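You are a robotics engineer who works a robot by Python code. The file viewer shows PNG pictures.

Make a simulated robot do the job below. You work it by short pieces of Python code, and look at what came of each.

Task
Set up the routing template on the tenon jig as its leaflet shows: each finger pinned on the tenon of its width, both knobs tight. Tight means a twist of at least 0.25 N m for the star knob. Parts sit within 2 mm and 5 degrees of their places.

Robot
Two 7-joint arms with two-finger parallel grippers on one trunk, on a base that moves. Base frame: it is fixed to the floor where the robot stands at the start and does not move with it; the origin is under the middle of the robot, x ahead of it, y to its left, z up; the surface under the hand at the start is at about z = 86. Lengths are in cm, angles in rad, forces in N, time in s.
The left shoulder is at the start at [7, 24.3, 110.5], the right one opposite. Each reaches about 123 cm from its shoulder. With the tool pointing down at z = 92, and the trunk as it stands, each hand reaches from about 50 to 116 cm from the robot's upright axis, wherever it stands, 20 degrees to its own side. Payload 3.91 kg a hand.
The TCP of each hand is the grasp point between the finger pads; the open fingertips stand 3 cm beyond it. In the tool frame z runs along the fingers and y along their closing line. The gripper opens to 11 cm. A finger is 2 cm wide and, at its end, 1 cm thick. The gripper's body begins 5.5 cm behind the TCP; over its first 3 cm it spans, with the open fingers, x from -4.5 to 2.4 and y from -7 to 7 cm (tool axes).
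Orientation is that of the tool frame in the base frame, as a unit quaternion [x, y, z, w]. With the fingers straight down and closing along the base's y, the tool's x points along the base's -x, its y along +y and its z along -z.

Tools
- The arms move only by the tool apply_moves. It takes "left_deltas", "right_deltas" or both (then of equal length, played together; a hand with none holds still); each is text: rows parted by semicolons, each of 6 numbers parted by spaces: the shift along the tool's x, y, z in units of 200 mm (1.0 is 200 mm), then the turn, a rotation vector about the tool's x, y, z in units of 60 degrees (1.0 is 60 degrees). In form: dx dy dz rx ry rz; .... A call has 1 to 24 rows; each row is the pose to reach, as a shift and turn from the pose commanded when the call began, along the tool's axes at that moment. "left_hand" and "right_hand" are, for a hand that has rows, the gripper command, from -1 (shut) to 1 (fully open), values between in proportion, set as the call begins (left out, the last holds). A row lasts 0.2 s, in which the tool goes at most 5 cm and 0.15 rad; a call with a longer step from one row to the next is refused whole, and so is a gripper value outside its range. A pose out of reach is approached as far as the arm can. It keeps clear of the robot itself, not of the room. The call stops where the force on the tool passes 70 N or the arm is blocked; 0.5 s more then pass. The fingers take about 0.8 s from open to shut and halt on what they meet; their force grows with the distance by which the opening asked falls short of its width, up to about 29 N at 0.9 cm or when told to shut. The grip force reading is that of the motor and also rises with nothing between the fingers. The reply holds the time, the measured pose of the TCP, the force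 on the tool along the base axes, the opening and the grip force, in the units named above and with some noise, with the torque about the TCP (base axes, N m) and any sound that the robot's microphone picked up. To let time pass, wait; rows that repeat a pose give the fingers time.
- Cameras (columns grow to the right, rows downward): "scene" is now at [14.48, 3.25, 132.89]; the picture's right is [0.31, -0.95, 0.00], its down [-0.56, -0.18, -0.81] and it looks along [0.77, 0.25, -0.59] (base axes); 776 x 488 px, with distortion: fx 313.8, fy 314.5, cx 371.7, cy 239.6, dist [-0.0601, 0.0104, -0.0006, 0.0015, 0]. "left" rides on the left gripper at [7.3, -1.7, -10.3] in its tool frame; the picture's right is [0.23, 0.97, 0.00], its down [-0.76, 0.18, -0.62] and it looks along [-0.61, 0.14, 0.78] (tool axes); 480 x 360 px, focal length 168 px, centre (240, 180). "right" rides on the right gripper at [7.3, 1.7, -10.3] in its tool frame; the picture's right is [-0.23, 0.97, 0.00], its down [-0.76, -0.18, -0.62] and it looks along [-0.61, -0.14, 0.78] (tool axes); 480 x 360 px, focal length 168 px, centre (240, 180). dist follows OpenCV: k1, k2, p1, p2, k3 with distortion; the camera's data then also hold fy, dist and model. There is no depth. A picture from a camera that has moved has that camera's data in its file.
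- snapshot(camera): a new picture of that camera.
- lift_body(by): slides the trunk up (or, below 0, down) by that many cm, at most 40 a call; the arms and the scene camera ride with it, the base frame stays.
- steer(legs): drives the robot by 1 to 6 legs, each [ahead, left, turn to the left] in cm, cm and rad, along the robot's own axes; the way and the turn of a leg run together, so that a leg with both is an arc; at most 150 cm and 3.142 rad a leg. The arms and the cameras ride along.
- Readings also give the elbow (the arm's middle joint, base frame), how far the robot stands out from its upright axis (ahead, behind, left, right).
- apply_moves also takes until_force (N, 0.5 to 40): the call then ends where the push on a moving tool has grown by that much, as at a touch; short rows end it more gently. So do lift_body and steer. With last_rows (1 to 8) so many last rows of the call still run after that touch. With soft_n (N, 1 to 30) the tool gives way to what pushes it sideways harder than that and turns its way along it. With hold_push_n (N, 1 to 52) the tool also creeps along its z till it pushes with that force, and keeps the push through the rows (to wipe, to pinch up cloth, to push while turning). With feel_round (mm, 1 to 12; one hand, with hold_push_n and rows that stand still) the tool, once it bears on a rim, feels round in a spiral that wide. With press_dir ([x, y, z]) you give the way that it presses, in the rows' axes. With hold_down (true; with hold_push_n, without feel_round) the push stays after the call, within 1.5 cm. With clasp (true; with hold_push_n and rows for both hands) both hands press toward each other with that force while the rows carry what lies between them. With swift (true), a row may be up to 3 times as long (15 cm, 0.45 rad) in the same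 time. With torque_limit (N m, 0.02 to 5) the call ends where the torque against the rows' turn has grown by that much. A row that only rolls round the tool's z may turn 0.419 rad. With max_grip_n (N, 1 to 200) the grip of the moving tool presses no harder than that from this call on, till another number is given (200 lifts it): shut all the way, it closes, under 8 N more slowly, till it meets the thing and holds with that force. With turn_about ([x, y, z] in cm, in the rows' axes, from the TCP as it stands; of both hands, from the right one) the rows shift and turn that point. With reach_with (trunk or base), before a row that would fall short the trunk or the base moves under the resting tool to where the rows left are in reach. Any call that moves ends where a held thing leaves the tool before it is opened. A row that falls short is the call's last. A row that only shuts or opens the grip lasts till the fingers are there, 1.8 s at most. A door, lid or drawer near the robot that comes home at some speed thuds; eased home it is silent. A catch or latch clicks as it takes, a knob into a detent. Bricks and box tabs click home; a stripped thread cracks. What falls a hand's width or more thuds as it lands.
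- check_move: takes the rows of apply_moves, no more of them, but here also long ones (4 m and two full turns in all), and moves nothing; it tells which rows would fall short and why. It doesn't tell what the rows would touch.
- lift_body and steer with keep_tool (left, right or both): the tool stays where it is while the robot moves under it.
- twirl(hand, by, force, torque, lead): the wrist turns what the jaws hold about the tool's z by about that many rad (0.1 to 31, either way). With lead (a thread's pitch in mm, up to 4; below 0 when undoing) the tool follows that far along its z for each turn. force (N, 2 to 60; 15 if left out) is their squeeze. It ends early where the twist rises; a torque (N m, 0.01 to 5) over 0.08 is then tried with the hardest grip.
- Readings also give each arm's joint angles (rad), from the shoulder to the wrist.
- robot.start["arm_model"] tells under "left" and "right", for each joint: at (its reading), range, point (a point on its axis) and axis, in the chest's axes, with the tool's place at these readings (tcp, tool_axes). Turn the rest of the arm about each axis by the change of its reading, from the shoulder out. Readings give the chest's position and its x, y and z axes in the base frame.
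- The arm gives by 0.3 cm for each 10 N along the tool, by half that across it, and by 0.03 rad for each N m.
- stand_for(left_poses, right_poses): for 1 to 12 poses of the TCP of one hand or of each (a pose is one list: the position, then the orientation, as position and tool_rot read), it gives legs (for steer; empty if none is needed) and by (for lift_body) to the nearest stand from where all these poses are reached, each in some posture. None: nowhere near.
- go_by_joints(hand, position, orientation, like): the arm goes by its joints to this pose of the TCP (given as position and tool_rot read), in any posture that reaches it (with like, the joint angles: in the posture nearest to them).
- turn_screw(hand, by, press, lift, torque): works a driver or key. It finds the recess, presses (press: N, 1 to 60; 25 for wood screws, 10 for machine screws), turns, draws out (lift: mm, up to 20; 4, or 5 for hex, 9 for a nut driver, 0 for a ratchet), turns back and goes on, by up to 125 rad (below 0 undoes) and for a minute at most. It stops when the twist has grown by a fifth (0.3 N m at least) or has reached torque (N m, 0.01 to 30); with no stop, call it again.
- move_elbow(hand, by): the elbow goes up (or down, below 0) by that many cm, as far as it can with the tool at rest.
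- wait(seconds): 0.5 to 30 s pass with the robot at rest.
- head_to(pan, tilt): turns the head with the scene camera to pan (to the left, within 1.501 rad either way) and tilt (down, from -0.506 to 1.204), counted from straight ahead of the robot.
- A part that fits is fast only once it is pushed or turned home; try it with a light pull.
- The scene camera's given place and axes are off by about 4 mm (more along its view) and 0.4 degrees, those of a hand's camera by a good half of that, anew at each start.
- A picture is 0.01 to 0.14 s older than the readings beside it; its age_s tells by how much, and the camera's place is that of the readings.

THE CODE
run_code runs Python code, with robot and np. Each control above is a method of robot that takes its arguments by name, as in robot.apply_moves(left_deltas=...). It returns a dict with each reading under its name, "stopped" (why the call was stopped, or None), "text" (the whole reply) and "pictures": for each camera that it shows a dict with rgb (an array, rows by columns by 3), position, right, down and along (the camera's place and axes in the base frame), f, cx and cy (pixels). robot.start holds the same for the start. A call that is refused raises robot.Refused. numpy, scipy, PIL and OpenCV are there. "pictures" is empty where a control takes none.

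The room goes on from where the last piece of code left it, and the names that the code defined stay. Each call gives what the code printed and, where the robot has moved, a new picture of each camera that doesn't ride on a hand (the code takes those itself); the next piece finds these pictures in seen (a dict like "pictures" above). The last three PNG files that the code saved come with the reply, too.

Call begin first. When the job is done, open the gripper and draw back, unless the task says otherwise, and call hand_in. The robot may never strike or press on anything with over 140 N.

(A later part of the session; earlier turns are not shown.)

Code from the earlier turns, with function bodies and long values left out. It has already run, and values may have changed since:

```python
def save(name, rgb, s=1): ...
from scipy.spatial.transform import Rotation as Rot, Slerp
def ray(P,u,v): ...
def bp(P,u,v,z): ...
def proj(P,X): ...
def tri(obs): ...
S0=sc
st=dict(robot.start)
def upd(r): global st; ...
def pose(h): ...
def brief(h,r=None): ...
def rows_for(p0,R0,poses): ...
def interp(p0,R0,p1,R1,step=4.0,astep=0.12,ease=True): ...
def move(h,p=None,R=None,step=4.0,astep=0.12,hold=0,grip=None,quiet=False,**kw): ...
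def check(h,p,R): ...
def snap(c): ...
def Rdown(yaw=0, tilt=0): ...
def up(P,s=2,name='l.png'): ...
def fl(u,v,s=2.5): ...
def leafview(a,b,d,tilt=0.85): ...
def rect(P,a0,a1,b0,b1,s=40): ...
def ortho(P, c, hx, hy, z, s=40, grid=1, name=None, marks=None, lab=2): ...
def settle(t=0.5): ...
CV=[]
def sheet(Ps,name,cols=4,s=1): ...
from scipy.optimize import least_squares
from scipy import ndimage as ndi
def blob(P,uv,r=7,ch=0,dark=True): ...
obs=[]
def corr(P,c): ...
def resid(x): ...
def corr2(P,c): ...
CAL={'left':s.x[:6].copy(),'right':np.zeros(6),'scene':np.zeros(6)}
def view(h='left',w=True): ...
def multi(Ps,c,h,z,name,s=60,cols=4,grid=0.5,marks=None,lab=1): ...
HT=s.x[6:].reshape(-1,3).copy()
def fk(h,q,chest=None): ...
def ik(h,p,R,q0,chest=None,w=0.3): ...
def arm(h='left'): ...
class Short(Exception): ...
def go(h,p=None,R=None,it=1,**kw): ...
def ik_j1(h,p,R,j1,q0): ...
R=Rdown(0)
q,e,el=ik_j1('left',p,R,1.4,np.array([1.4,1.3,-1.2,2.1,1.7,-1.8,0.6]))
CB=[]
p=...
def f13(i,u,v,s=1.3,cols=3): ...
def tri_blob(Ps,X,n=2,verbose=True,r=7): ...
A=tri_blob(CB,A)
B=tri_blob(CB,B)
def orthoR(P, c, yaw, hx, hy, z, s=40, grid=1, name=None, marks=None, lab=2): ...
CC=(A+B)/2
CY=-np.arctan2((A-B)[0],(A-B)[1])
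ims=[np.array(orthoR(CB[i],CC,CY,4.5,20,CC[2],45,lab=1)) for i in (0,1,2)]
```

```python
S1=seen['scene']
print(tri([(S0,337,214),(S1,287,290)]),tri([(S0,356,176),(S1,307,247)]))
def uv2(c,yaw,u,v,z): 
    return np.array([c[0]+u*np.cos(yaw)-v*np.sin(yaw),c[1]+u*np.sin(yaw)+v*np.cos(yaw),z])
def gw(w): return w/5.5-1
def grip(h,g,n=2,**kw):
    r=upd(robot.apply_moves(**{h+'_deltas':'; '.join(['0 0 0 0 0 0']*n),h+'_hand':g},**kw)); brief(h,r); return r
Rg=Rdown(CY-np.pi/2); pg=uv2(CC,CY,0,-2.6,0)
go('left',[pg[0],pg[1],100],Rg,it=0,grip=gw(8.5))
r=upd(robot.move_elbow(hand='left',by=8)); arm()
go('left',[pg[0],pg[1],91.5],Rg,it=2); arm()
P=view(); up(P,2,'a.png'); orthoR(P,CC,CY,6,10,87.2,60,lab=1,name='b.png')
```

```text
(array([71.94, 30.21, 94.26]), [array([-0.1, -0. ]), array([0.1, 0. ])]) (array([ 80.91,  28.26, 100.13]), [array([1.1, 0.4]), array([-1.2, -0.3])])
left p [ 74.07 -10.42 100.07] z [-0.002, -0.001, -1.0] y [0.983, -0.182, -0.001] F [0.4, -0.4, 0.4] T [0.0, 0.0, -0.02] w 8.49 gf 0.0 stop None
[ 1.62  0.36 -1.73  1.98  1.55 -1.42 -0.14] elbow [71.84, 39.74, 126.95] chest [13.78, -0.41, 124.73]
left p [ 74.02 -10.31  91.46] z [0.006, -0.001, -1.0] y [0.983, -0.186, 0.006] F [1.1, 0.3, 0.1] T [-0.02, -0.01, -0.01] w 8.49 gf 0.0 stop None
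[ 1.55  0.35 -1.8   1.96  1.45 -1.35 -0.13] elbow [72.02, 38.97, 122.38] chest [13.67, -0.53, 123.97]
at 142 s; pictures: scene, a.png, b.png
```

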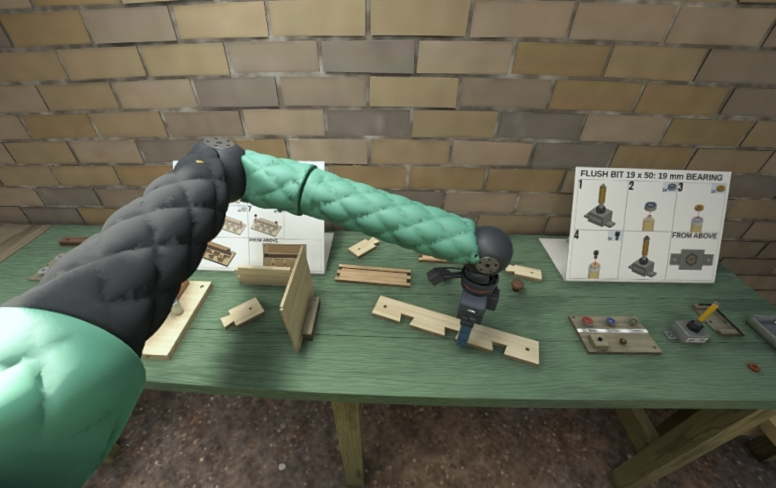

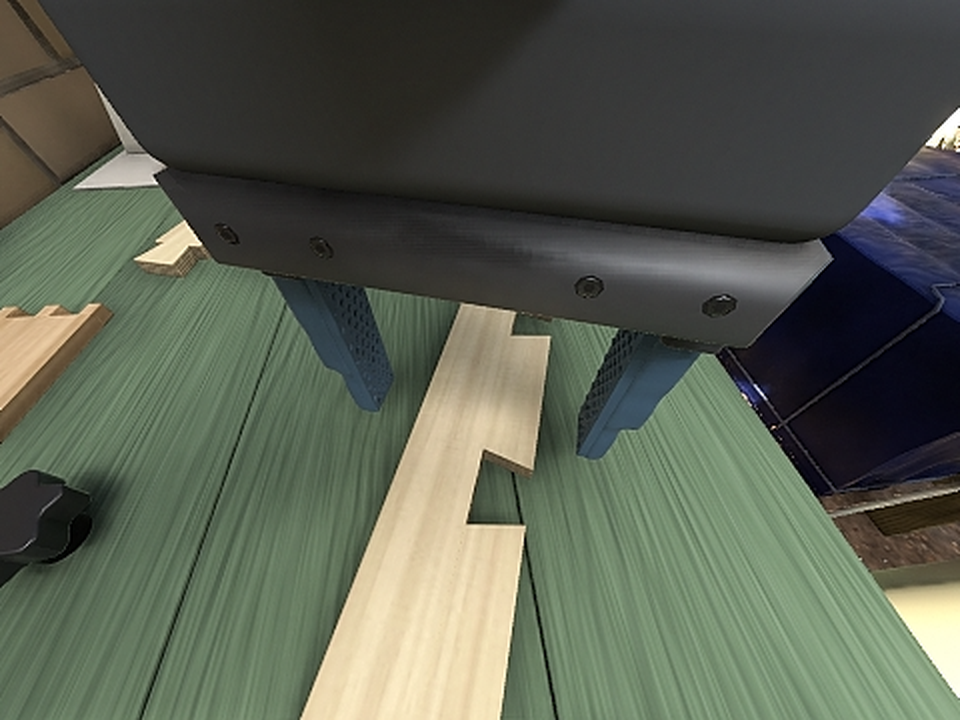

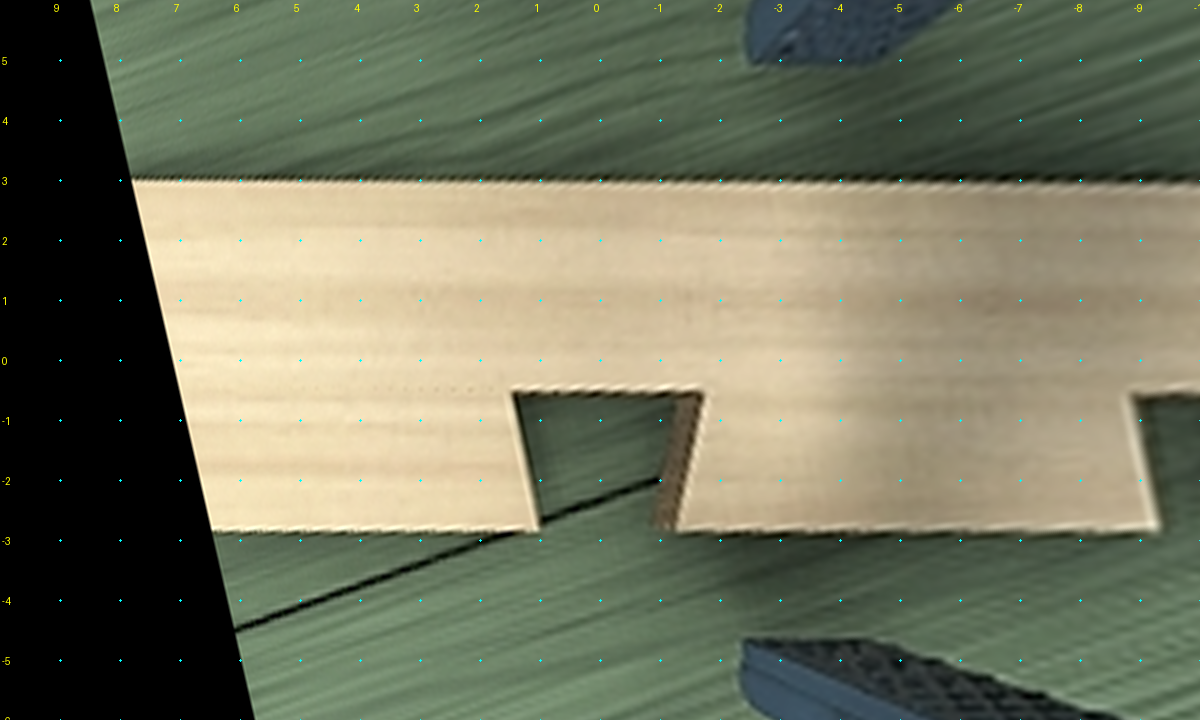

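```python
def pq(h='left'):
    P=snap(h); M=np.stack([P['right'],P['down'],P['along']],1); return M
def perr(h,p,R):
    pm,Rm=pose(h); return (pm-p).round(2),((Rm*R.inv()).as_rotvec()*1000).round(0)
tg=np.array([pg[0],pg[1],91.5])
for i in range(6):
    move('left',tg,Rg,quiet=True); e0=perr('left',tg,Rg); settle(); e1=perr('left',tg,Rg); settle(); print(e0,e1,perr('left',tg,Rg),st['left_joint angles'],st['chest position'])
```

```text
(array([-0.16,  0.01,  0.1 ]), array([-0., -3.,  5.])) (array([-0.16,  0.01,  0.09]), array([-0., -3.,  5.])) (array([-0.16,  0.01,  0.09]), array([-0., -3.,  3.])) [1.552, 0.346, -1.805, 1.953, 1.452, -1.353, -0.126] [13.67, -0.53, 123.97]
(array([ 0.14,  0.11, -0.1 ]), array([ 1.,  6., -5.])) (array([ 0.13,  0.1 , -0.07]), array([ 1.,  6., -5.])) (array([ 0.14,  0.1 , -0.07]), array([ 1.,  6., -5.])) [1.55, 0.346, -1.803, 1.944, 1.461, -1.353, -0.143] [13.67, -0.53, 123.97]
(array([-0.07, -0.05,  0.1 ]), array([ 4., -5.,  3.])) (array([-0.06, -0.02,  0.11]), array([ 3., -3.,  3.])) (array([-0.07, -0.03,  0.11]), array([ 3., -3.,  3.])) [1.552, 0.342, -1.803, 1.948, 1.454, -1.356, -0.126] [13.67, -0.53, 123.97]
(array([-0.03, -0.05,  0.02]), array([ 3., -3.,  3.])) (array([-0.04, -0.07, -0.03]), array([ 3., -3.,  3.])) (array([-0.04, -0.07, -0.03]), array([ 3., -3.,  3.])) [1.55, 0.34, -1.805, 1.946, 1.452, -1.354, -0.127] [13.67, -0.53, 123.97]
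(array([ 0.06,  0.  , -0.07]), array([-5.,  3., -4.])) (array([ 0.13, -0.04, -0.01]), array([-5.,  3., -4.])) (array([ 0.13, -0.03, -0.02]), array([-5.,  3., -4.])) [1.546, 0.347, -1.799, 1.946, 1.459, -1.349, -0.143] [13.67, -0.53, 123.97]
(array([ 0.02,  0.1 , -0.13]), array([ 3., -0., -1.])) (array([0.04, 0.04, 0.02]), array([ 0.,  3., -1.])) (array([0.04, 0.04, 0.02]), array([ 0.,  3., -1.])) [1.55, 0.344, -1.801, 1.948, 1.457, -1.356, -0.134] [13.8, -0.53, 123.9]
at 152 s; pictures: scene
```

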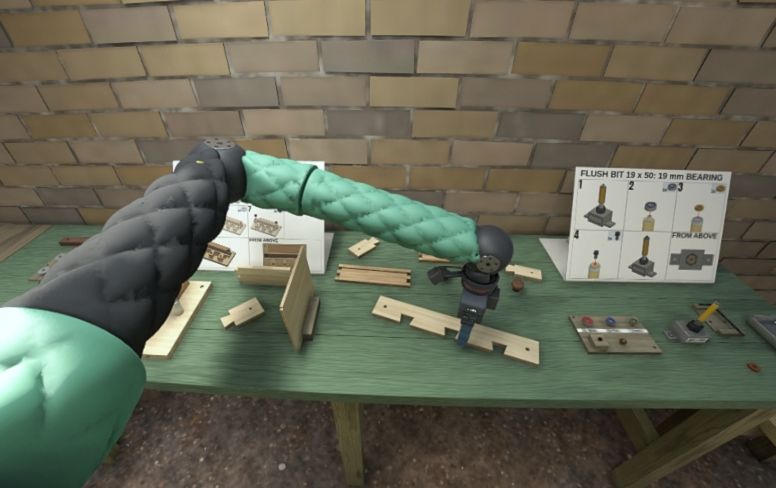

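```python
CMD={h:pose(h) for h in('left','right')}
def sync(h,a=1.0):
    pc,Rc=CMD[h]; pm,Rm=pose(h)
    CMD[h]=(pc+a*(pm-pc),Rc*Rot.from_rotvec(a*(Rc.inv()*Rm).as_rotvec()))
def play(h,ps,grip=None,**kw):
    r=None
    while ps:
        chunk,ps=ps[:24],ps[24:]
        pc,Rc=CMD[h]
        a={h+'_deltas':rows_for(pc,Rc,chunk)}
        if grip is not None: a[h+'_hand']=grip
        r=upd(robot.apply_moves(**a,**kw))
        CMD[h]=(np.array(chunk[-1][0],float),chunk[-1][1])
        if r['stopped'] or 'out of reach' in r['text'] or any(k in kw for k in('hold_push_n','soft_n')): sync(h); break
    return r
def move(h,p=None,R=None,step=4.0,astep=0.12,hold=0,grip=None,quiet=False,**kw):
    p0,R0=CMD[h]
    p=p0 if p is None else np.array(p,float); R=R0 if R is None else R
    ps=interp(p0,R0,p,R,step,astep); ps+=[ps[-1]]*hold
    r=play(h,ps,grip,**kw)
    if not quiet: brief(h,r)
    return r
def go(h,p=None,R=None,it=0,tol=0.06,atol=0.004,quiet=False,**kw):
    p0,R0=CMD[h]; p=p0 if p is None else np.array(p,float); R=R0 if R is None else R
    r=move(h,p,R,quiet=True,**kw)
    if r['stopped'] or 'out of reach' in r['text']: print(r['text']); raise Short(str(r['stopped']))
    settle(); kw.pop('grip',None)
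    for i in range(it):
        pm,Rm=pose(h)
        if np.linalg.norm(pm-p)<tol and (Rm.inv()*R).magnitude()<atol: break
        sync(h,0.45); r=move(h,p,R,quiet=True,**kw); settle()
    if not quiet: print('at',pose(h)[0],'err',*perr(h,p,R),'F',st.get(h+'_mean force'),'w',st[h+'_gripper_width'])
    return r
def touch(h,dz,f=3,step=0.15,**kw):
    p,R=CMD[h]
    r=move(h,p+[0,0,-dz],R,step=step,quiet=True,until_force=f,**kw); brief(h,r); return r
go('left',[pg[0]+0.05,pg[1],89.8],Rg,it=1,step=1)
r=touch('left',1.4); print(r['text'])
```

```text
at [ 74.12 -10.24  89.76] err [-0.09  0.07 -0.04] [ 0.  3. -1.] F [0.32, -0.12, -0.1] w 8.49
left p [ 74.22 -10.44  88.92] z [0.002, 0.001, -1.0] y [0.983, -0.182, 0.001] F [0.3, 1.0, 1.1] T [-0.03, -0.06, 0.02] w 8.48 gf 0.2 stop stopped in row 8 (left hand): the force on the tool changed by as much as was asked; the commanded pose now lies on the row's line, as far along as the tool got
clock: 155.6
left_position: [74.22, -10.44, 88.92]
left_tool_rot: [0.769, 0.64, 0.001, 0.0]
left_contact_force: [0.3, 1.0, 1.1]
left_wrist_torque: [-0.03, -0.06, 0.02]
left_gripper_width: 8.48
left_gripper_force: 0.2
left_joint angles: [1.52, 0.337, -1.819, 1.932, 1.422, -1.34, -0.133]
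left_elbow: [72.12, 38.63, 120.34]
right_position: [54.75, -58.07, 131.83]
right_tool_rot: [0.002, 1.0, 0.001, 0.0]
right_contact_force: [0.3, 0.7, 0.3]
right_wrist_torque: [0.02, 0.02, -0.03]
right_gripper_width: 11.0
right_gripper_force: 0.0
right_joint angles: [1.169, 1.766, -0.604, 2.18, -1.161, 1.976, -2.604]
right_elbow: [13.27, -77.92, 130.24]
left joints allow a turn about the tool's z of: [2.793, -3.142]
trunk travel left (down, up): [-68.5, 25.5]
robot x, y, heading: [13.05, -0.09, -0.004]
stands out: [69.3, 27.0, 46.2, 87.1]
chest position: [13.79, -0.52, 123.9]
chest axes: [[1.0, -0.0017, -0.0068], [0.0017, 1.0, 0.0042], [0.0068, -0.0042, 1.0]]
head pan, tilt: [0.202, 0.651]
stopped in row 8 (left hand): the force on the tool changed by as much as was asked; the commanded pose now lies on the row's line, as far along as the tool got
at 156 s; pictures: scene
```

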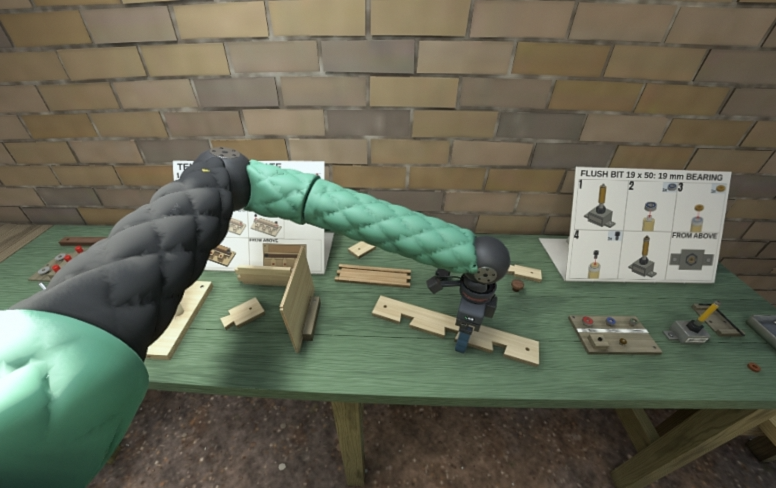

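```python
def play(h,ps,grip=None,**kw):
    r=None
    while ps:
        chunk,ps=ps[:24],ps[24:]
        pc,Rc=CMD[h]
        a={h+'_deltas':rows_for(pc,Rc,chunk)}
        if grip is not None: a[h+'_hand']=grip
        r=upd(robot.apply_moves(**a,**kw))
        CMD[h]=(np.array(chunk[-1][0],float),chunk[-1][1])
        if r['stopped'] and "row's line" in r['stopped'] and not any(k in kw for k in('hold_push_n','soft_n','last_rows','torque_limit')):
            d=CMD[h][0]-pc; L=d@d; pm,Rm=pose(h)
            if L>1e-6:
                t=(pm-pc)@d/L; CMD[h]=(pc+t*d,Rc*Rot.from_rotvec(np.clip(t,0,1)*(Rc.inv()*CMD[h][1]).as_rotvec()))
            else: sync(h)
            break
        if r['stopped'] or 'out of reach' in r['text'] or any(k in kw for k in('hold_push_n','soft_n')): sync(h); break
    return r
CMD['left']=(np.array([pg[0]+0.05,pg[1],88.92]),Rg)
go('left',[pg[0]+0.05,pg[1],89.12],Rg,it=1,grip=gw(7.0))
Pg0=view(w=False)
grip('left',-1,3); Pg1=view(); brief('left')
go('left',[pg[0]+0.05,pg[1],92],Rg,step=0.6); Pg2=view(); print(st['left_mean force'],st['left_wrist_torque'],st['left_gripper_width'])
ims=[np.array(orthoR(P,CC,CY,4.5,11,87.15+dz,70,lab=1)) for P,dz in ((Pg0,0),(Pg1,0),(Pg2,Pg2['tp'][2]-Pg1['tp'][2]))]
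save('a.png',np.vstack(ims))
```

```text
at [ 74.18 -10.21  89.23] err [-0.03  0.1   0.11] [ 3. -0.  1.] F [0.29, 0.09, 0.27] w 6.95
left p [ 74.21 -10.21  89.28] z [0.0, 0.0, -1.0] y [0.984, -0.179, 0.0] F [-0.4, 0.1, 1.0] T [0.15, 0.06, 0.14] w 5.75 gf 28.8 stop None
left p [ 74.27 -10.29  89.19] z [0.0, 0.0, -1.0] y [0.984, -0.18, 0.0] F [0.6, 0.2, 2.2] T [-0.24, -0.02, 0.03] w 5.75 gf 29.2 stop None
at [ 74.27 -10.35  92.  ] err [ 0.06 -0.04  0.  ] [0. 0. 3.] F [-0.08, -0.03, -1.88] w 5.75
[0.01, 0.19, -1.58] [-0.02, -0.02, 0.01] 5.75
at 162 s; pictures: scene, a.png
```

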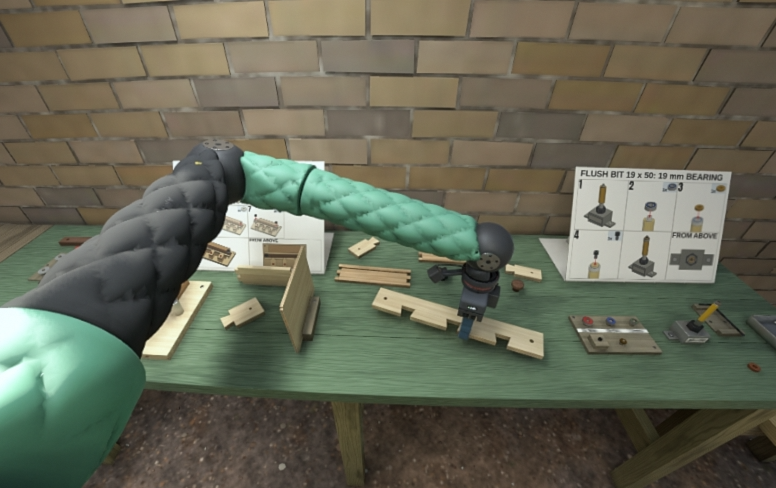

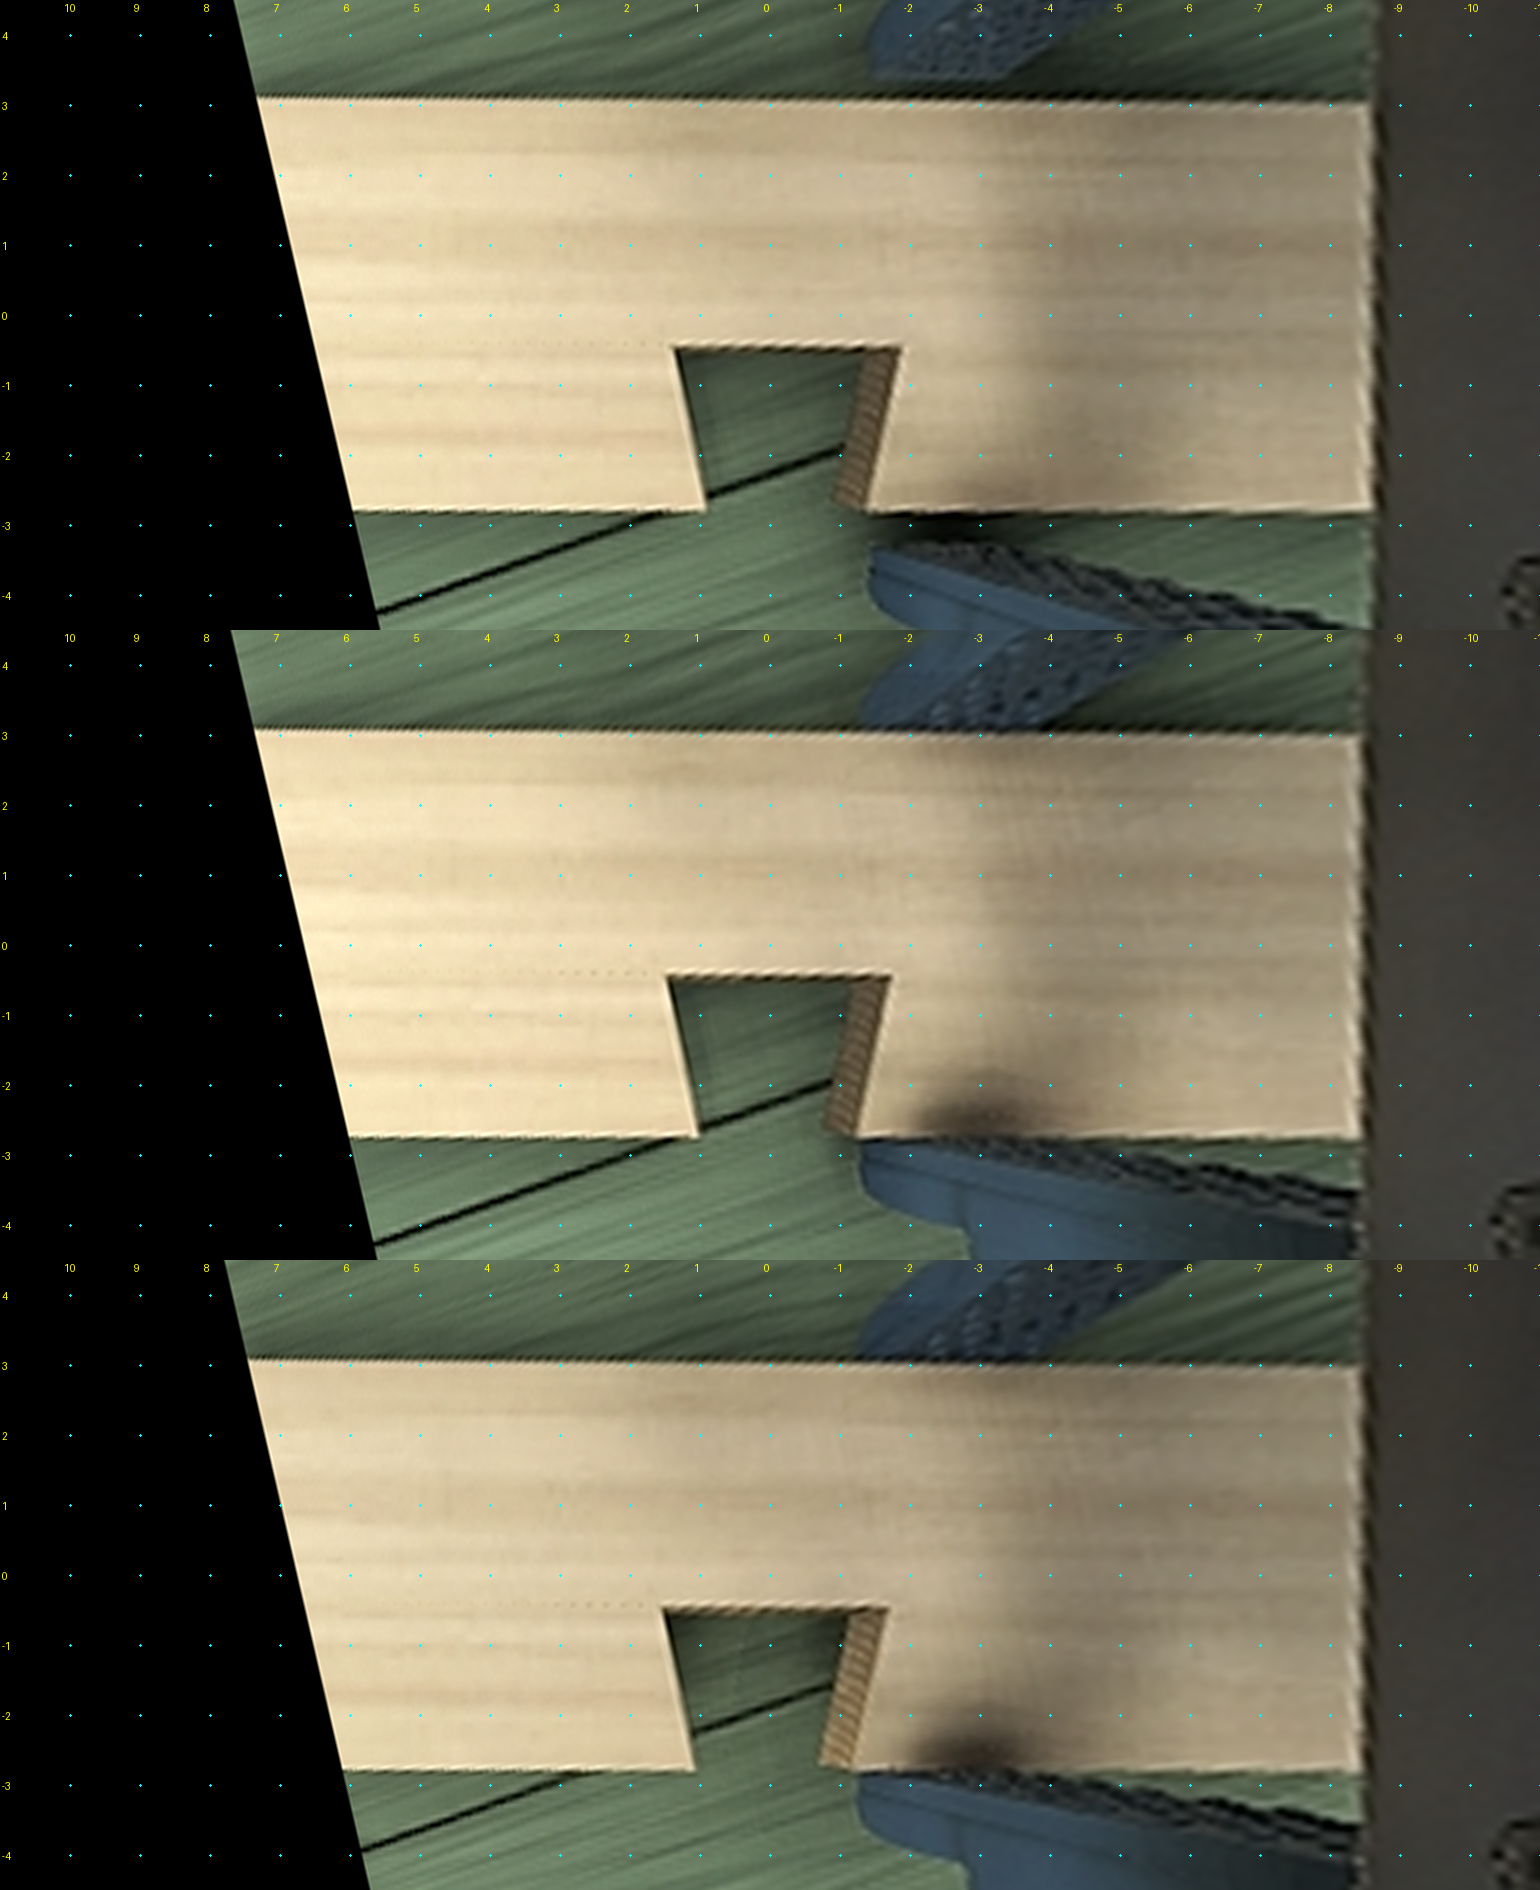

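```python
def projf(P,X):
    X=np.atleast_2d(X)-P['position']; z=X@P['along']
    return np.stack([P['cx']+P['f']*(X@P['right'])/z,P['cy']+P['f']*(X@P['down'])/z],1)
def edge_pts(P,a,b,inside,sr=3.0,trim=0.25,ch=0,ming=25,sign=1,gap=2.5,mask=None):
    # a,b 3D ends; inside: 3D point on the bright side
    ua,ub,ui=proj(P,np.array([a,b,inside])); L=np.linalg.norm(ub-ua)
    if min((a-P['position'])@P['along'],(b-P['position'])@P['along'])<1:
        n0=200
    else: n0=max(2,int(min(L,600)/gap))
    l3=np.linalg.norm(b-a); ts=np.linspace(trim/l3,1-trim/l3,n0)
    X=a+ts[:,None]*(b-a); ok=(X-P['position'])@P['along']>2; X=X[ok]
    if len(X)==0: return np.zeros((0,2))
    U=proj(P,X); U2=proj(P,X+(b-a)/l3*0.01); T=U2-U; T/=np.linalg.norm(T,axis=1)[:,None]; N=np.stack([-T[:,1],T[:,0]],1)
    d=inside-a; d=d-(b-a)*(d@(b-a))/l3**2; d/=np.linalg.norm(d)
    N*=np.sign(((proj(P,X+d*0.01)-U)*N).sum(1))[:,None]
    g=P['rgb'][...,ch].astype(float) if np.isscalar(ch) else P['rgb'].astype(float)@np.array(ch,float)
    Hh,W=g.shape; out=[]
    ss=np.arange(-sr-1,sr+1.01,0.1)
    for u,n,t in zip(U,N,T):
        if not(sr+2<u[0]<W-sr-3 and sr+2<u[1]<Hh-sr-3): continue
        if mask is not None and mask[int(u[1]),int(u[0])]: continue
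        pr=np.mean([ndi.map_coordinates(g,[u[1]+ss*n[1]+k*t[1],u[0]+ss*n[0]+k*t[0]],order=1) for k in(-1,0,1)],0)
        gr=sign*ndi.gaussian_filter1d(pr,5,order=1)*10; gr[:10]=0; gr[-10:]=0
        k=np.argmax(gr)
        if gr[k]>ming and 11<k<len(ss)-12: out.append(u+ss[k]*n)
    return np.array(out).reshape(-1,2)
def linedist(P,a,b,pts):
    n=np.cross(a-P['position'],b-P['position']); l=np.array([n@P['right'],n@P['down'],n@P['along']]); l/=np.hypot(l[0],l[1])
    return l[0]*(pts[:,0]-P['cx'])+l[1]*(pts[:,1]-P['cy'])+l[2]*P['f']
def gmask(P):
    r=P['rgb'].astype(int); m=(r[...,2]>r[...,0]+12)
    m=ndi.binary_opening(m,iterations=1); m=ndi.binary_dilation(m,iterations=5)
    yy,xx=np.mgrid[:360,:480]; m|=yy>184+(xx-100)*0.148-3
    return m
def comb_poly(g):
    w,Lh,sp,m,bk,dep=g
    pts=[(w,Lh),(w,-Lh),(-w,-Lh)]
    for c in(-sp,0,sp): pts+=[(-w,c-m),(-w+dep,c-bk),(-w+dep,c+bk),(-w,c+m)]
    pts+=[(-w,Lh)]
    return np.array(pts)
def place(poly,c,yaw,rx=0,ry=0):
    return (Rot.from_euler('z',yaw)*Rot.from_rotvec([rx,ry,0])).apply(np.c_[poly,np.zeros(len(poly))])+c
def poly_edges(P,V,skip=(),**kw):
    nrm=sum(np.cross(V[i]-V[0],V[(i+1)%len(V)]-V[0]) for i in range(len(V))); nrm/=np.linalg.norm(nrm)
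    E=[];mk=gmask(P) if 'dist' not in P and kw.pop('usemask',True) else None
    for i in range(len(V)):
        if i in skip: continue
        a,b=V[i],V[(i+1)%len(V)]; ins=(a+b)/2+np.cross(nrm,b-a)/np.linalg.norm(b-a)*0.3
        p=edge_pts(P,a,b,ins,mask=mk,**kw)
        if len(p)>1: E.append((i,p))
    return E
G0=np.array([2.95,18.55,10.38,1.15,1.6,2.35])
Vs=CB+[P,Pg0]
ED=[poly_edges(Q,place(comb_poly(G0),CC,CY),sr=4) for Q in Vs]
print([sum(len(p) for i,p in E) for E in ED])
obsB=[(i,j,blob(Q,proj(Q,X)[0])) for i,Q in enumerate(CB) for j,X in enumerate((A,B)) if (X-Q['position'])@Q['along']>1]
obsB=[(i,j,b[0]) for i,j,b in obsB if b is not None]
def res3(x,ret=False):
    c=x[:6]; Hh=x[6:15].reshape(3,3); cc=x[15:18]; yaw=x[18]; g=x[19:25]; hs=x[25]; dv=x[26:].reshape(-1,3)
    out=[c[:3]/0.25,c[3:]/0.005,dv.ravel()/0.04,(Hh[:,2]-Hh[:,2].mean())/0.01]
    Qs=[]
    for k,Q in enumerate(CV+[q['raw'] for q in Vs]):
        Q=corr(Q,c); Q['position']=Q['position']+dv[k]; Qs.append(Q)
    for i,j,uv in obs: out.append((projf(Qs[i],Hh[j])[0]-uv)/0.15)
    V=place(comb_poly(g),cc,yaw); HB=place(np.array([[0,hs],[0,-hs]]),cc,yaw)
    for i,j,uv in obsB: out.append((projf(Qs[12+i],HB[j])[0]-uv)/0.15)
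    for k,E in enumerate(ED):
        for i,p in E: out.append(linedist(Qs[12+k],V[i],V[(i+1)%len(V)],p)/(0.15*np.sqrt(len(p)/2)))
    return np.concatenate(out)
x0=np.r_[CAL['left'],HT.ravel(),CC,CY,G0,16.17,np.zeros(3*20)]
s3=least_squares(res3,x0,loss='soft_l1',x_scale='jac',max_nfev=30)
x=s3.x; print(x[:6].round(4).tolist(),CAL['left'].round(4).tolist()); print(x[6:15].reshape(3,3),x[15:18],x[18].round(4),x[19:26]); print(x[26:].reshape(-1,3).T); print(2*s3.cost,len(s3.fun))
print(np.sqrt(np.diag(np.linalg.inv(s3.jac.T@s3.jac)))[:6].round(4).tolist())
```

```text
[290, 283, 242, 187, 229, 164, 234, 202]
[-0.081, 0.0608, 0.1553, 0.0043, -0.002, -0.0006] [-0.1137, 0.2602, 0.1821, 0.0121, -0.0001, 0.002]
[[53.42 80.97 91.73]
 [55.06 70.73 91.73]
 [56.69 60.47 91.73]] [74.65 -7.8  87.18] -0.184 [ 2.9  18.47 10.38  1.12  1.61  2.32 16.16]
[[ 0.   -0.01  0.01  0.05  0.05 -0.04  0.01  0.01 -0.08  0.04 -0.01 -0.09 -0.04  0.04  0.02 -0.05  0.01  0.04  0.01 -0.05]
 [-0.01  0.05  0.01  0.01 -0.01  0.07  0.03 -0.06  0.02 -0.03 -0.02 -0.06  0.01  0.01 -0.01 -0.   -0.05 -0.04  0.02  0.09]
 [-0.04  0.03  0.09  0.02  0.02  0.    0.   -0.02  0.   -0.04 -0.   -0.04 -0.02  0.03 -0.01  0.02  0.02 -0.    0.   -0.03]]
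114.29283237484437 1976
[0.029, 0.071, 0.0831, 0.0011, 0.001, 0.0012]
at 162 s; pictures: none, as the robot has not moved
```

```python
CAL['left']=x[:6].copy(); HT=x[6:15].reshape(3,3).copy(); CC=x[15:18].copy(); CY=x[18]; GC=x[19:25].copy(); HS=x[25]; DV=x[26:].reshape(-1,3).copy()
CVc=[]
for k,Q in enumerate(CV):
    Q=corr(Q,CAL['left']); Q['position']=Q['position']+DV[k]; CVc.append(Q)
CAMR={'left':np.array([[0.23,0.97,0],[-0.76,0.18,-0.62],[-0.61,0.14,0.78]]).T}
# exact nominal camera-in-tool pose, averaged over pictures
Ms=[Q['tR'].inv()*Rot.from_matrix(np.stack([Q['right'],Q['down'],Q['along']],1)) for Q in CV+[q['raw'] | {'tR':q['tR']} for q in Vs]]
RCT=Rot.concatenate(Ms).mean(); PCT=np.mean([Q['tR'].inv().apply(Q['position']-Q['tp']) for Q in CV],0); print(RCT.as_matrix().round(4).tolist(),PCT)
def view(h='left',w=True):
    if w: settle()
    P0=snap(h); P=corr(P0,CAL[h]); P['raw']=P0
    if h=='left':
        P['tR']=Rot.from_matrix(np.stack([P0['right'],P0['down'],P0['along']],1))*RCT.inv(); P['tp']=np.array(P0['position'])-P['tR'].apply(PCT)
    elif h=='right': P['tp'],P['tR']=pose(h)
    return P
def fit_poly(P,poly,c,yaw,rx=0,ry=0,sig=(5,5,0.05,1,0.01,0.01),n=3,sr=4,verbose=True,**kw):
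    x0=np.r_[c,yaw,rx,ry]; xx=x0.copy(); sig=np.array(sig,float)
    for k in range(n):
        E=poly_edges(P,place(poly,xx[:3],*xx[3:]),sr=sr if k==0 else 2,**dict(kw))
        def f(x):
            V=place(poly,x[:3],*x[3:])
            return np.concatenate([linedist(P,V[i],V[(i+1)%len(V)],p)/0.3 for i,p in E]+[(x-x0)/sig])
        s=least_squares(f,xx,loss='cauchy',x_scale='jac'); xx=s.x
    if verbose: print('fit',xx[:3].round(3).tolist(),xx[3:].round(4).tolist(),'n',len(s.fun)-6,'med',round(float(np.median(abs(s.fun[:-6])))*0.3,2))
    return xx
def RP(x): return Rot.from_euler('z',x[3])*Rot.from_rotvec([x[4],x[5],0])
def inhand(P,x): return P['tR'].inv().apply(x[:3]-P['tp']),P['tR'].inv()*RP(x)
def tool_for(ih,c,yaw,rx=0,ry=0):
    R=RP([0,0,0,yaw,rx,ry])*ih[1].inv(); return np.array(c)-R.apply(ih[0]),R
def part_at(ih,tp,tR):
    R=tR*ih[1]; yaw=R.as_euler('ZYX')[0]; rv=(Rot.from_euler('z',-yaw)*R).as_rotvec(); return np.r_[tp+tR.apply(ih[0]),yaw,rv[:2]]
P=view(); xx=fit_poly(P,comb_poly(GC),CC+[0.05,0,P['tp'][2]-89.2],CY,sig=(5,5,0.2,1,0.03,0.03)); IH=inhand(P,xx); print(IH[0],(Rg*IH[1]).as_euler('ZYX').round(4).tolist(),CY)
multi([CVc[i] for i in (0,2,4,5,6,7)],(60,88),1.5,95.9,'a.png',s=130,cols=3)
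multi([CVc[i] for i in (1,2,3,8,9,10)],(65,56),1.5,95.9,'b.png',s=130,cols=3)
```

```text
[[0.2272, -0.7615, -0.607], [0.9738, 0.178, 0.1413], [0.0005, -0.6233, 0.782]] [  7.27  -1.74 -10.21]
fit [74.722, -7.76, 89.919] [-0.1844, 0.0014, -0.0074] n 186 med 0.07
[ 2.58 -0.07  2.06] [-0.1846, -0.0085, 0.0049] -0.18399123631464595
at 163 s; pictures: scene, a.png, b.png
```

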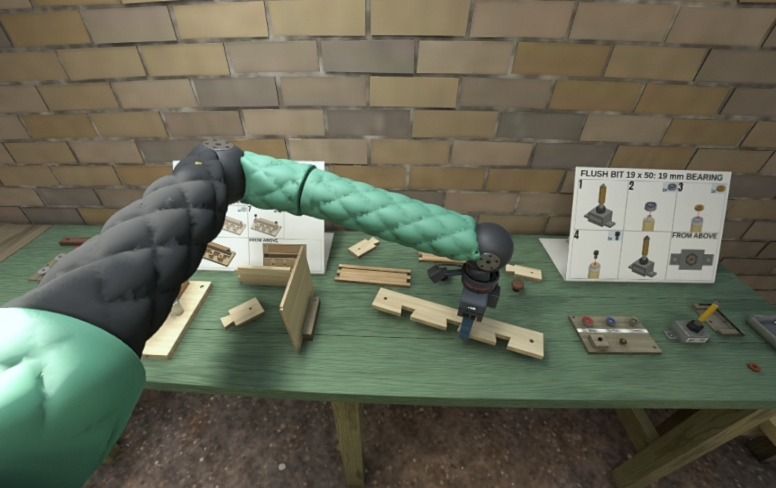

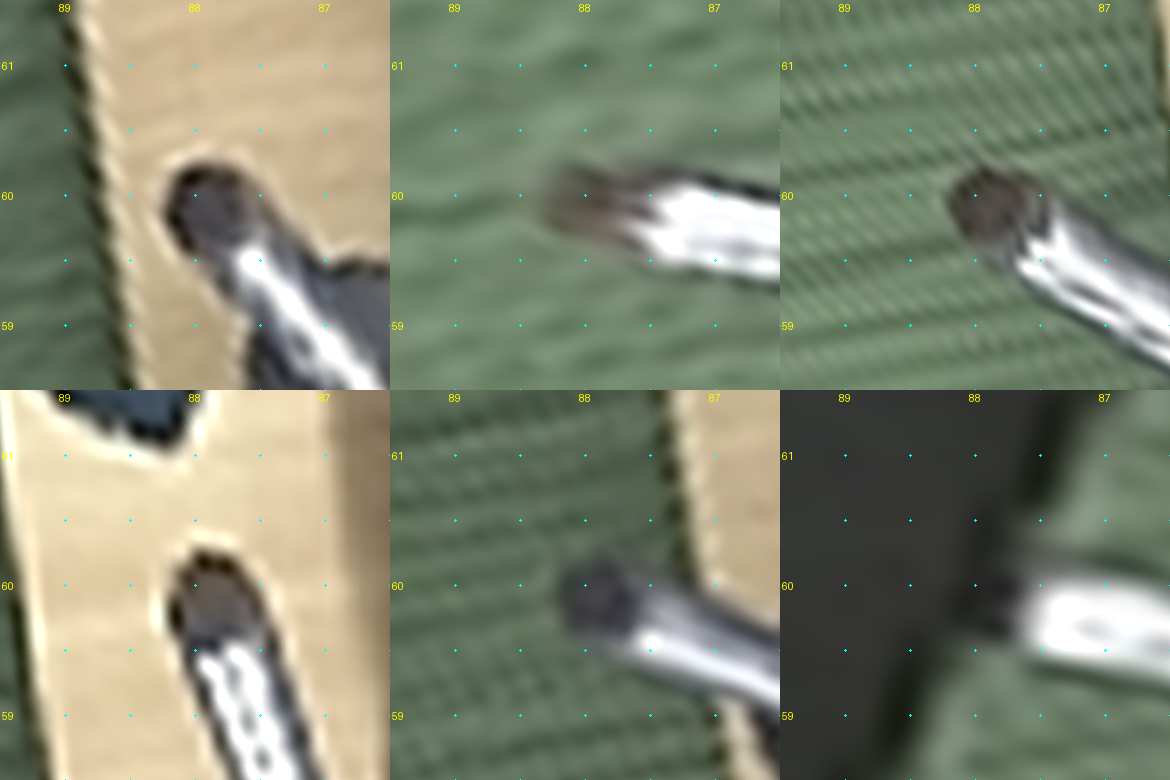

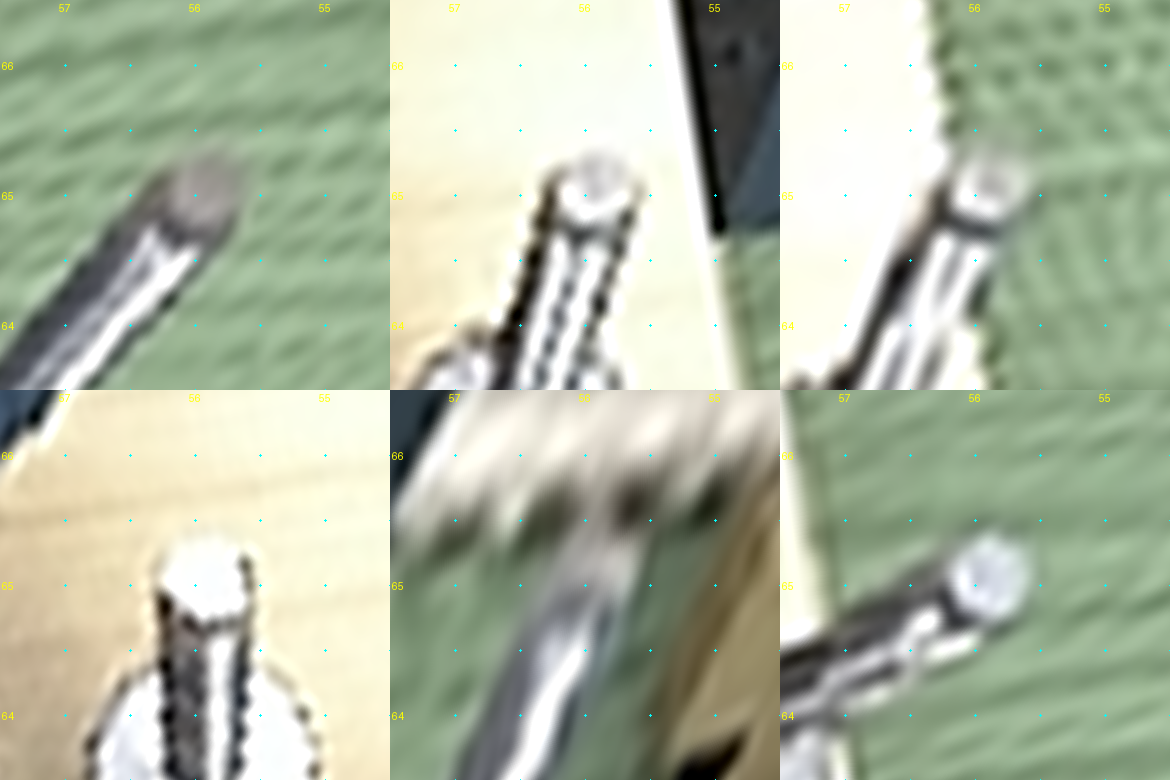

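```python
SL=np.array([59.90,87.87,95.95]); SR=np.array([65.03,55.92,95.95]); JC=(SL+SR)/2; JY=0.159
go('left',[74,-10,112],Rg,step=2.5); arm()
go('left',[66,25,112],Rdown(-np.pi/2),step=3); arm()
p,R=tool_for(IH,[JC[0],JC[1],110],JY); go('left',p,R,step=3); arm()
p,R=tool_for(IH,[JC[0],JC[1],99.0],JY); go('left',p,R,step=2,it=2); arm()
r=upd(robot.head_to(pan=0.9,tilt=0.65))
P=view(); xx=fit_poly(P,comb_poly(GC),*np.split(part_at(IH,P['tp'],P['tR']),[3])[:1],*part_at(IH,P['tp'],P['tR'])[3:],sig=(5,5,0.1,1,0.01,0.01)); print(inhand(P,xx)[0],JC)
for X in HT:
    uv=proj(P,X)[0]; b=blob(P,uv,9)
    if b is not None: print(b[0]-uv,bp(P,*b[0],X[2])-X)
up(P,2,'a.png')
```

```text
at [ 73.8   -9.78 112.04] err [-0.2   0.22  0.04] [0. 0. 3.] F [-0.04, -0.02, -1.46] w 5.75
[ 1.74  0.38 -1.6   1.98  1.72 -1.53 -0.15] elbow [71.17, 40.77, 132.59] chest [13.81, -0.52, 123.93]
at [ 65.71  25.18 112.1 ] err [-0.29  0.18  0.1 ] [-3. -6. -0.] F [-0.35, -0.03, -1.97] w 5.75
[ 1.77  1.13 -1.61  2.38  1.72 -1.6  -0.32] elbow [45.74, 71.72, 129.09] chest [13.52, -0.2, 123.8]
at [ 62.68  69.47 112.02] err [-0.28  0.1  -0.05] [-4. -1.  1.] F [-0.11, 0.02, -1.57] w 5.75
[ 1.63  1.76 -1.48  2.    1.63 -1.71 -1.16] elbow [13.56, 78.09, 124.26] chest [13.3, -0.0, 124.01]
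at [ 62.91  69.38 101.11] err [-0.05  0.01  0.04] [3. 1. 1.] F [-0.06, 0.28, -1.14] w 5.75
[ 1.5   1.76 -1.58  2.01  1.55 -1.49 -1.16] elbow [13.7, 77.86, 124.28] chest [13.29, -0.0, 124.01]
fit [62.523, 71.832, 98.831] [0.1593, 0.0021, -0.0172] n 51 med 0.1
[ 2.56 -0.08  2.13] [62.47 71.9  95.95]
[ 0.28 -0.79] [0.02 0.08 0.  ]
at 179 s; pictures: scene, a.png
```

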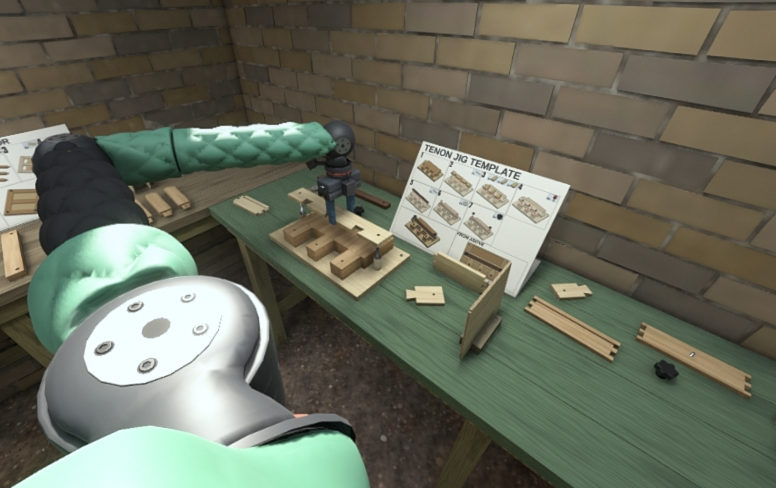

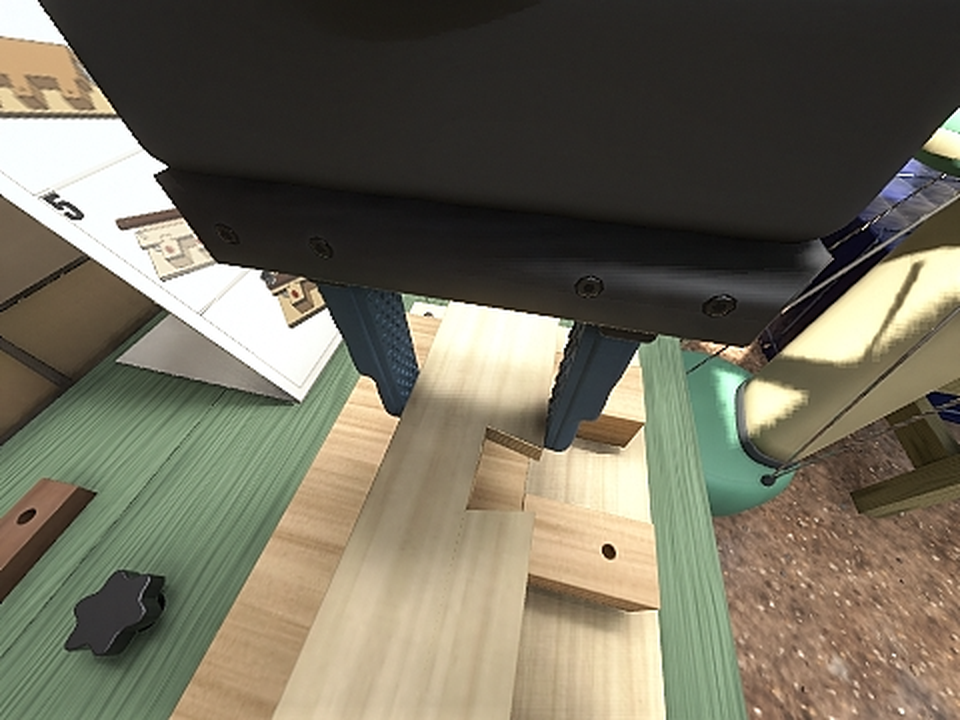

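```python
def fm(h='left',t=1.0):
    r=upd(robot.wait(seconds=t)); return np.array(r[h+'_mean force']),np.array(r[h+'_wrist_torque'])
p,R=tool_for(IH,[JC[0]+0.01,JC[1]+0.05,97.5],JY,0,-0.004); go('left',p,R,step=0.5,it=4,tol=0.07,atol=0.004)
P=view(); print(part_at(IH,P['tp'],P['tR']).round(4).tolist(),fm())
r=touch('left',1.3,f=2.5,step=0.1); P=view(); print(part_at(IH,P['tp'],P['tR']).round(4).tolist(),fm())
S=snap('scene'); u,v=proj(S,JC)[0].astype(int); save('a.png',S['rgb'][v-50:v+70,u-80:u+80],7)
```

```text
at [63.02 69.43 99.57] err [ 0.06  0.01 -0.  ] [-0. -4.  1.] F [-0.25, 0.25, -1.69] w 5.75
[62.5614, 71.9222, 97.5739, 0.1591, -0.0016, -0.008] (array([-0.01, -0.43, -1.32]), array([-0.04,  0.  ,  0.  ]))
left p [62.94 69.39 98.68] z [-0.001, -0.004, -1.0] y [0.987, 0.161, -0.002] F [0.3, 0.2, -1.9] T [-0.01, -0.02, 0.02] w 5.75 gf 28.4 stop stopped in row 9 (left hand): the force on the tool changed by as much as was asked; the commanded pose now lies on the row's line, as far along as the tool got
[62.4554, 71.8273, 96.7562, 0.1588, 0.0016, -0.0065] (array([-0.18,  0.08, -1.69]), array([-0.03, -0.02, -0.08]))
at 190 s; pictures: scene, a.png
```

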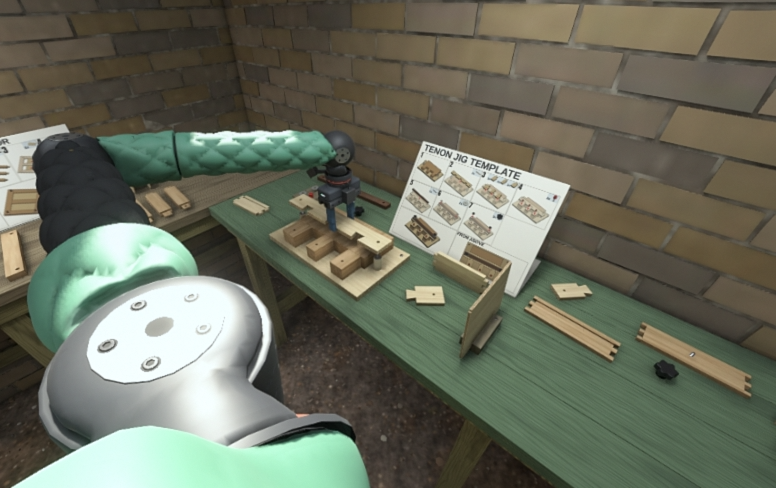

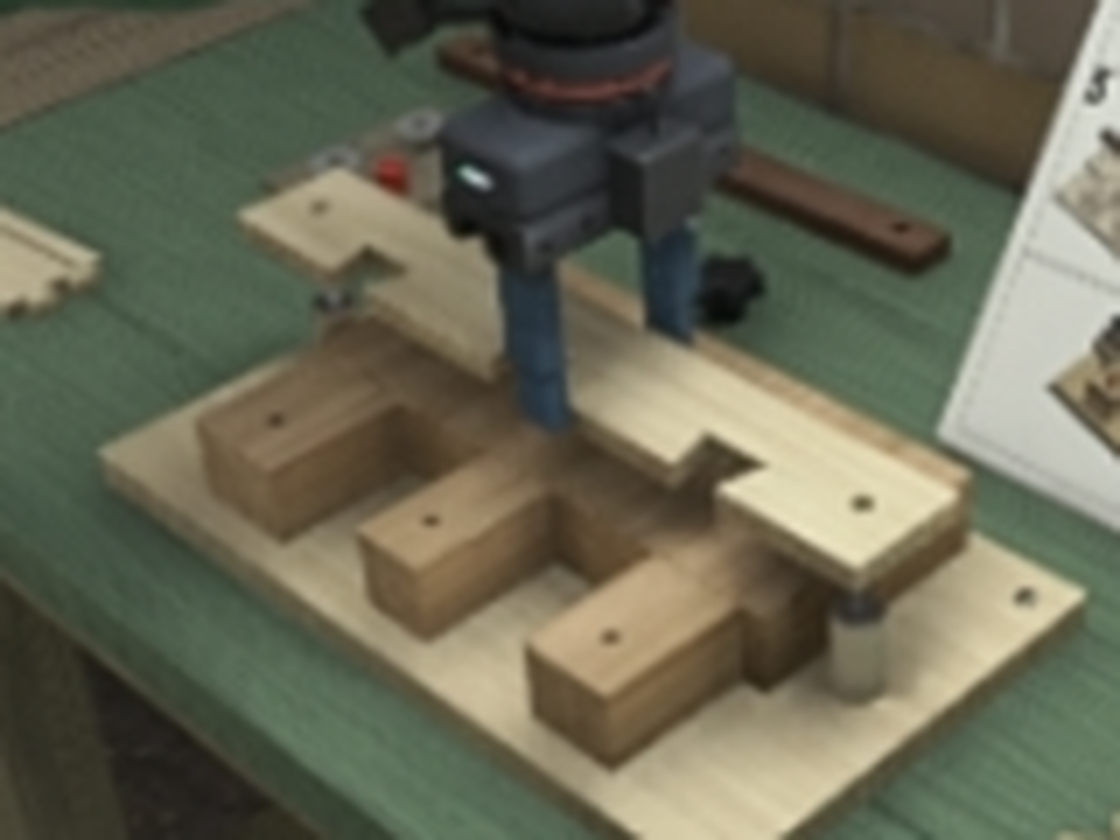

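```python
def state(ih):
    P=view(); f,t=fm(); print('part',part_at(ih,P['tp'],P['tR']).round(3).tolist(),'F',f,'T',t); return P
def scrop(X,name='a.png',w=80,h=60,s=7):
    S=snap('scene'); u,v=proj(S,X)[0].astype(int); save(name,S['rgb'][max(v-h,0):v+h,max(u-w,0):u+w],s); return S
r=touch('left',1.5,f=4,step=0.12); P=state(IH); scrop(JC)
```

```text
left p [62.92 69.4  97.36] z [0.0, -0.006, -1.0] y [0.987, 0.161, -0.0] F [0.2, -0.8, -1.5] T [-0.08, 0.02, 0.0] w 5.75 gf 28.0 stop None
part [62.462, 71.965, 95.274, 0.159, 0.0, -0.008] F [-0.15  0.1  -1.54] T [-0.04 -0.04  0.01]
at 194 s; pictures: scene, a.png
```

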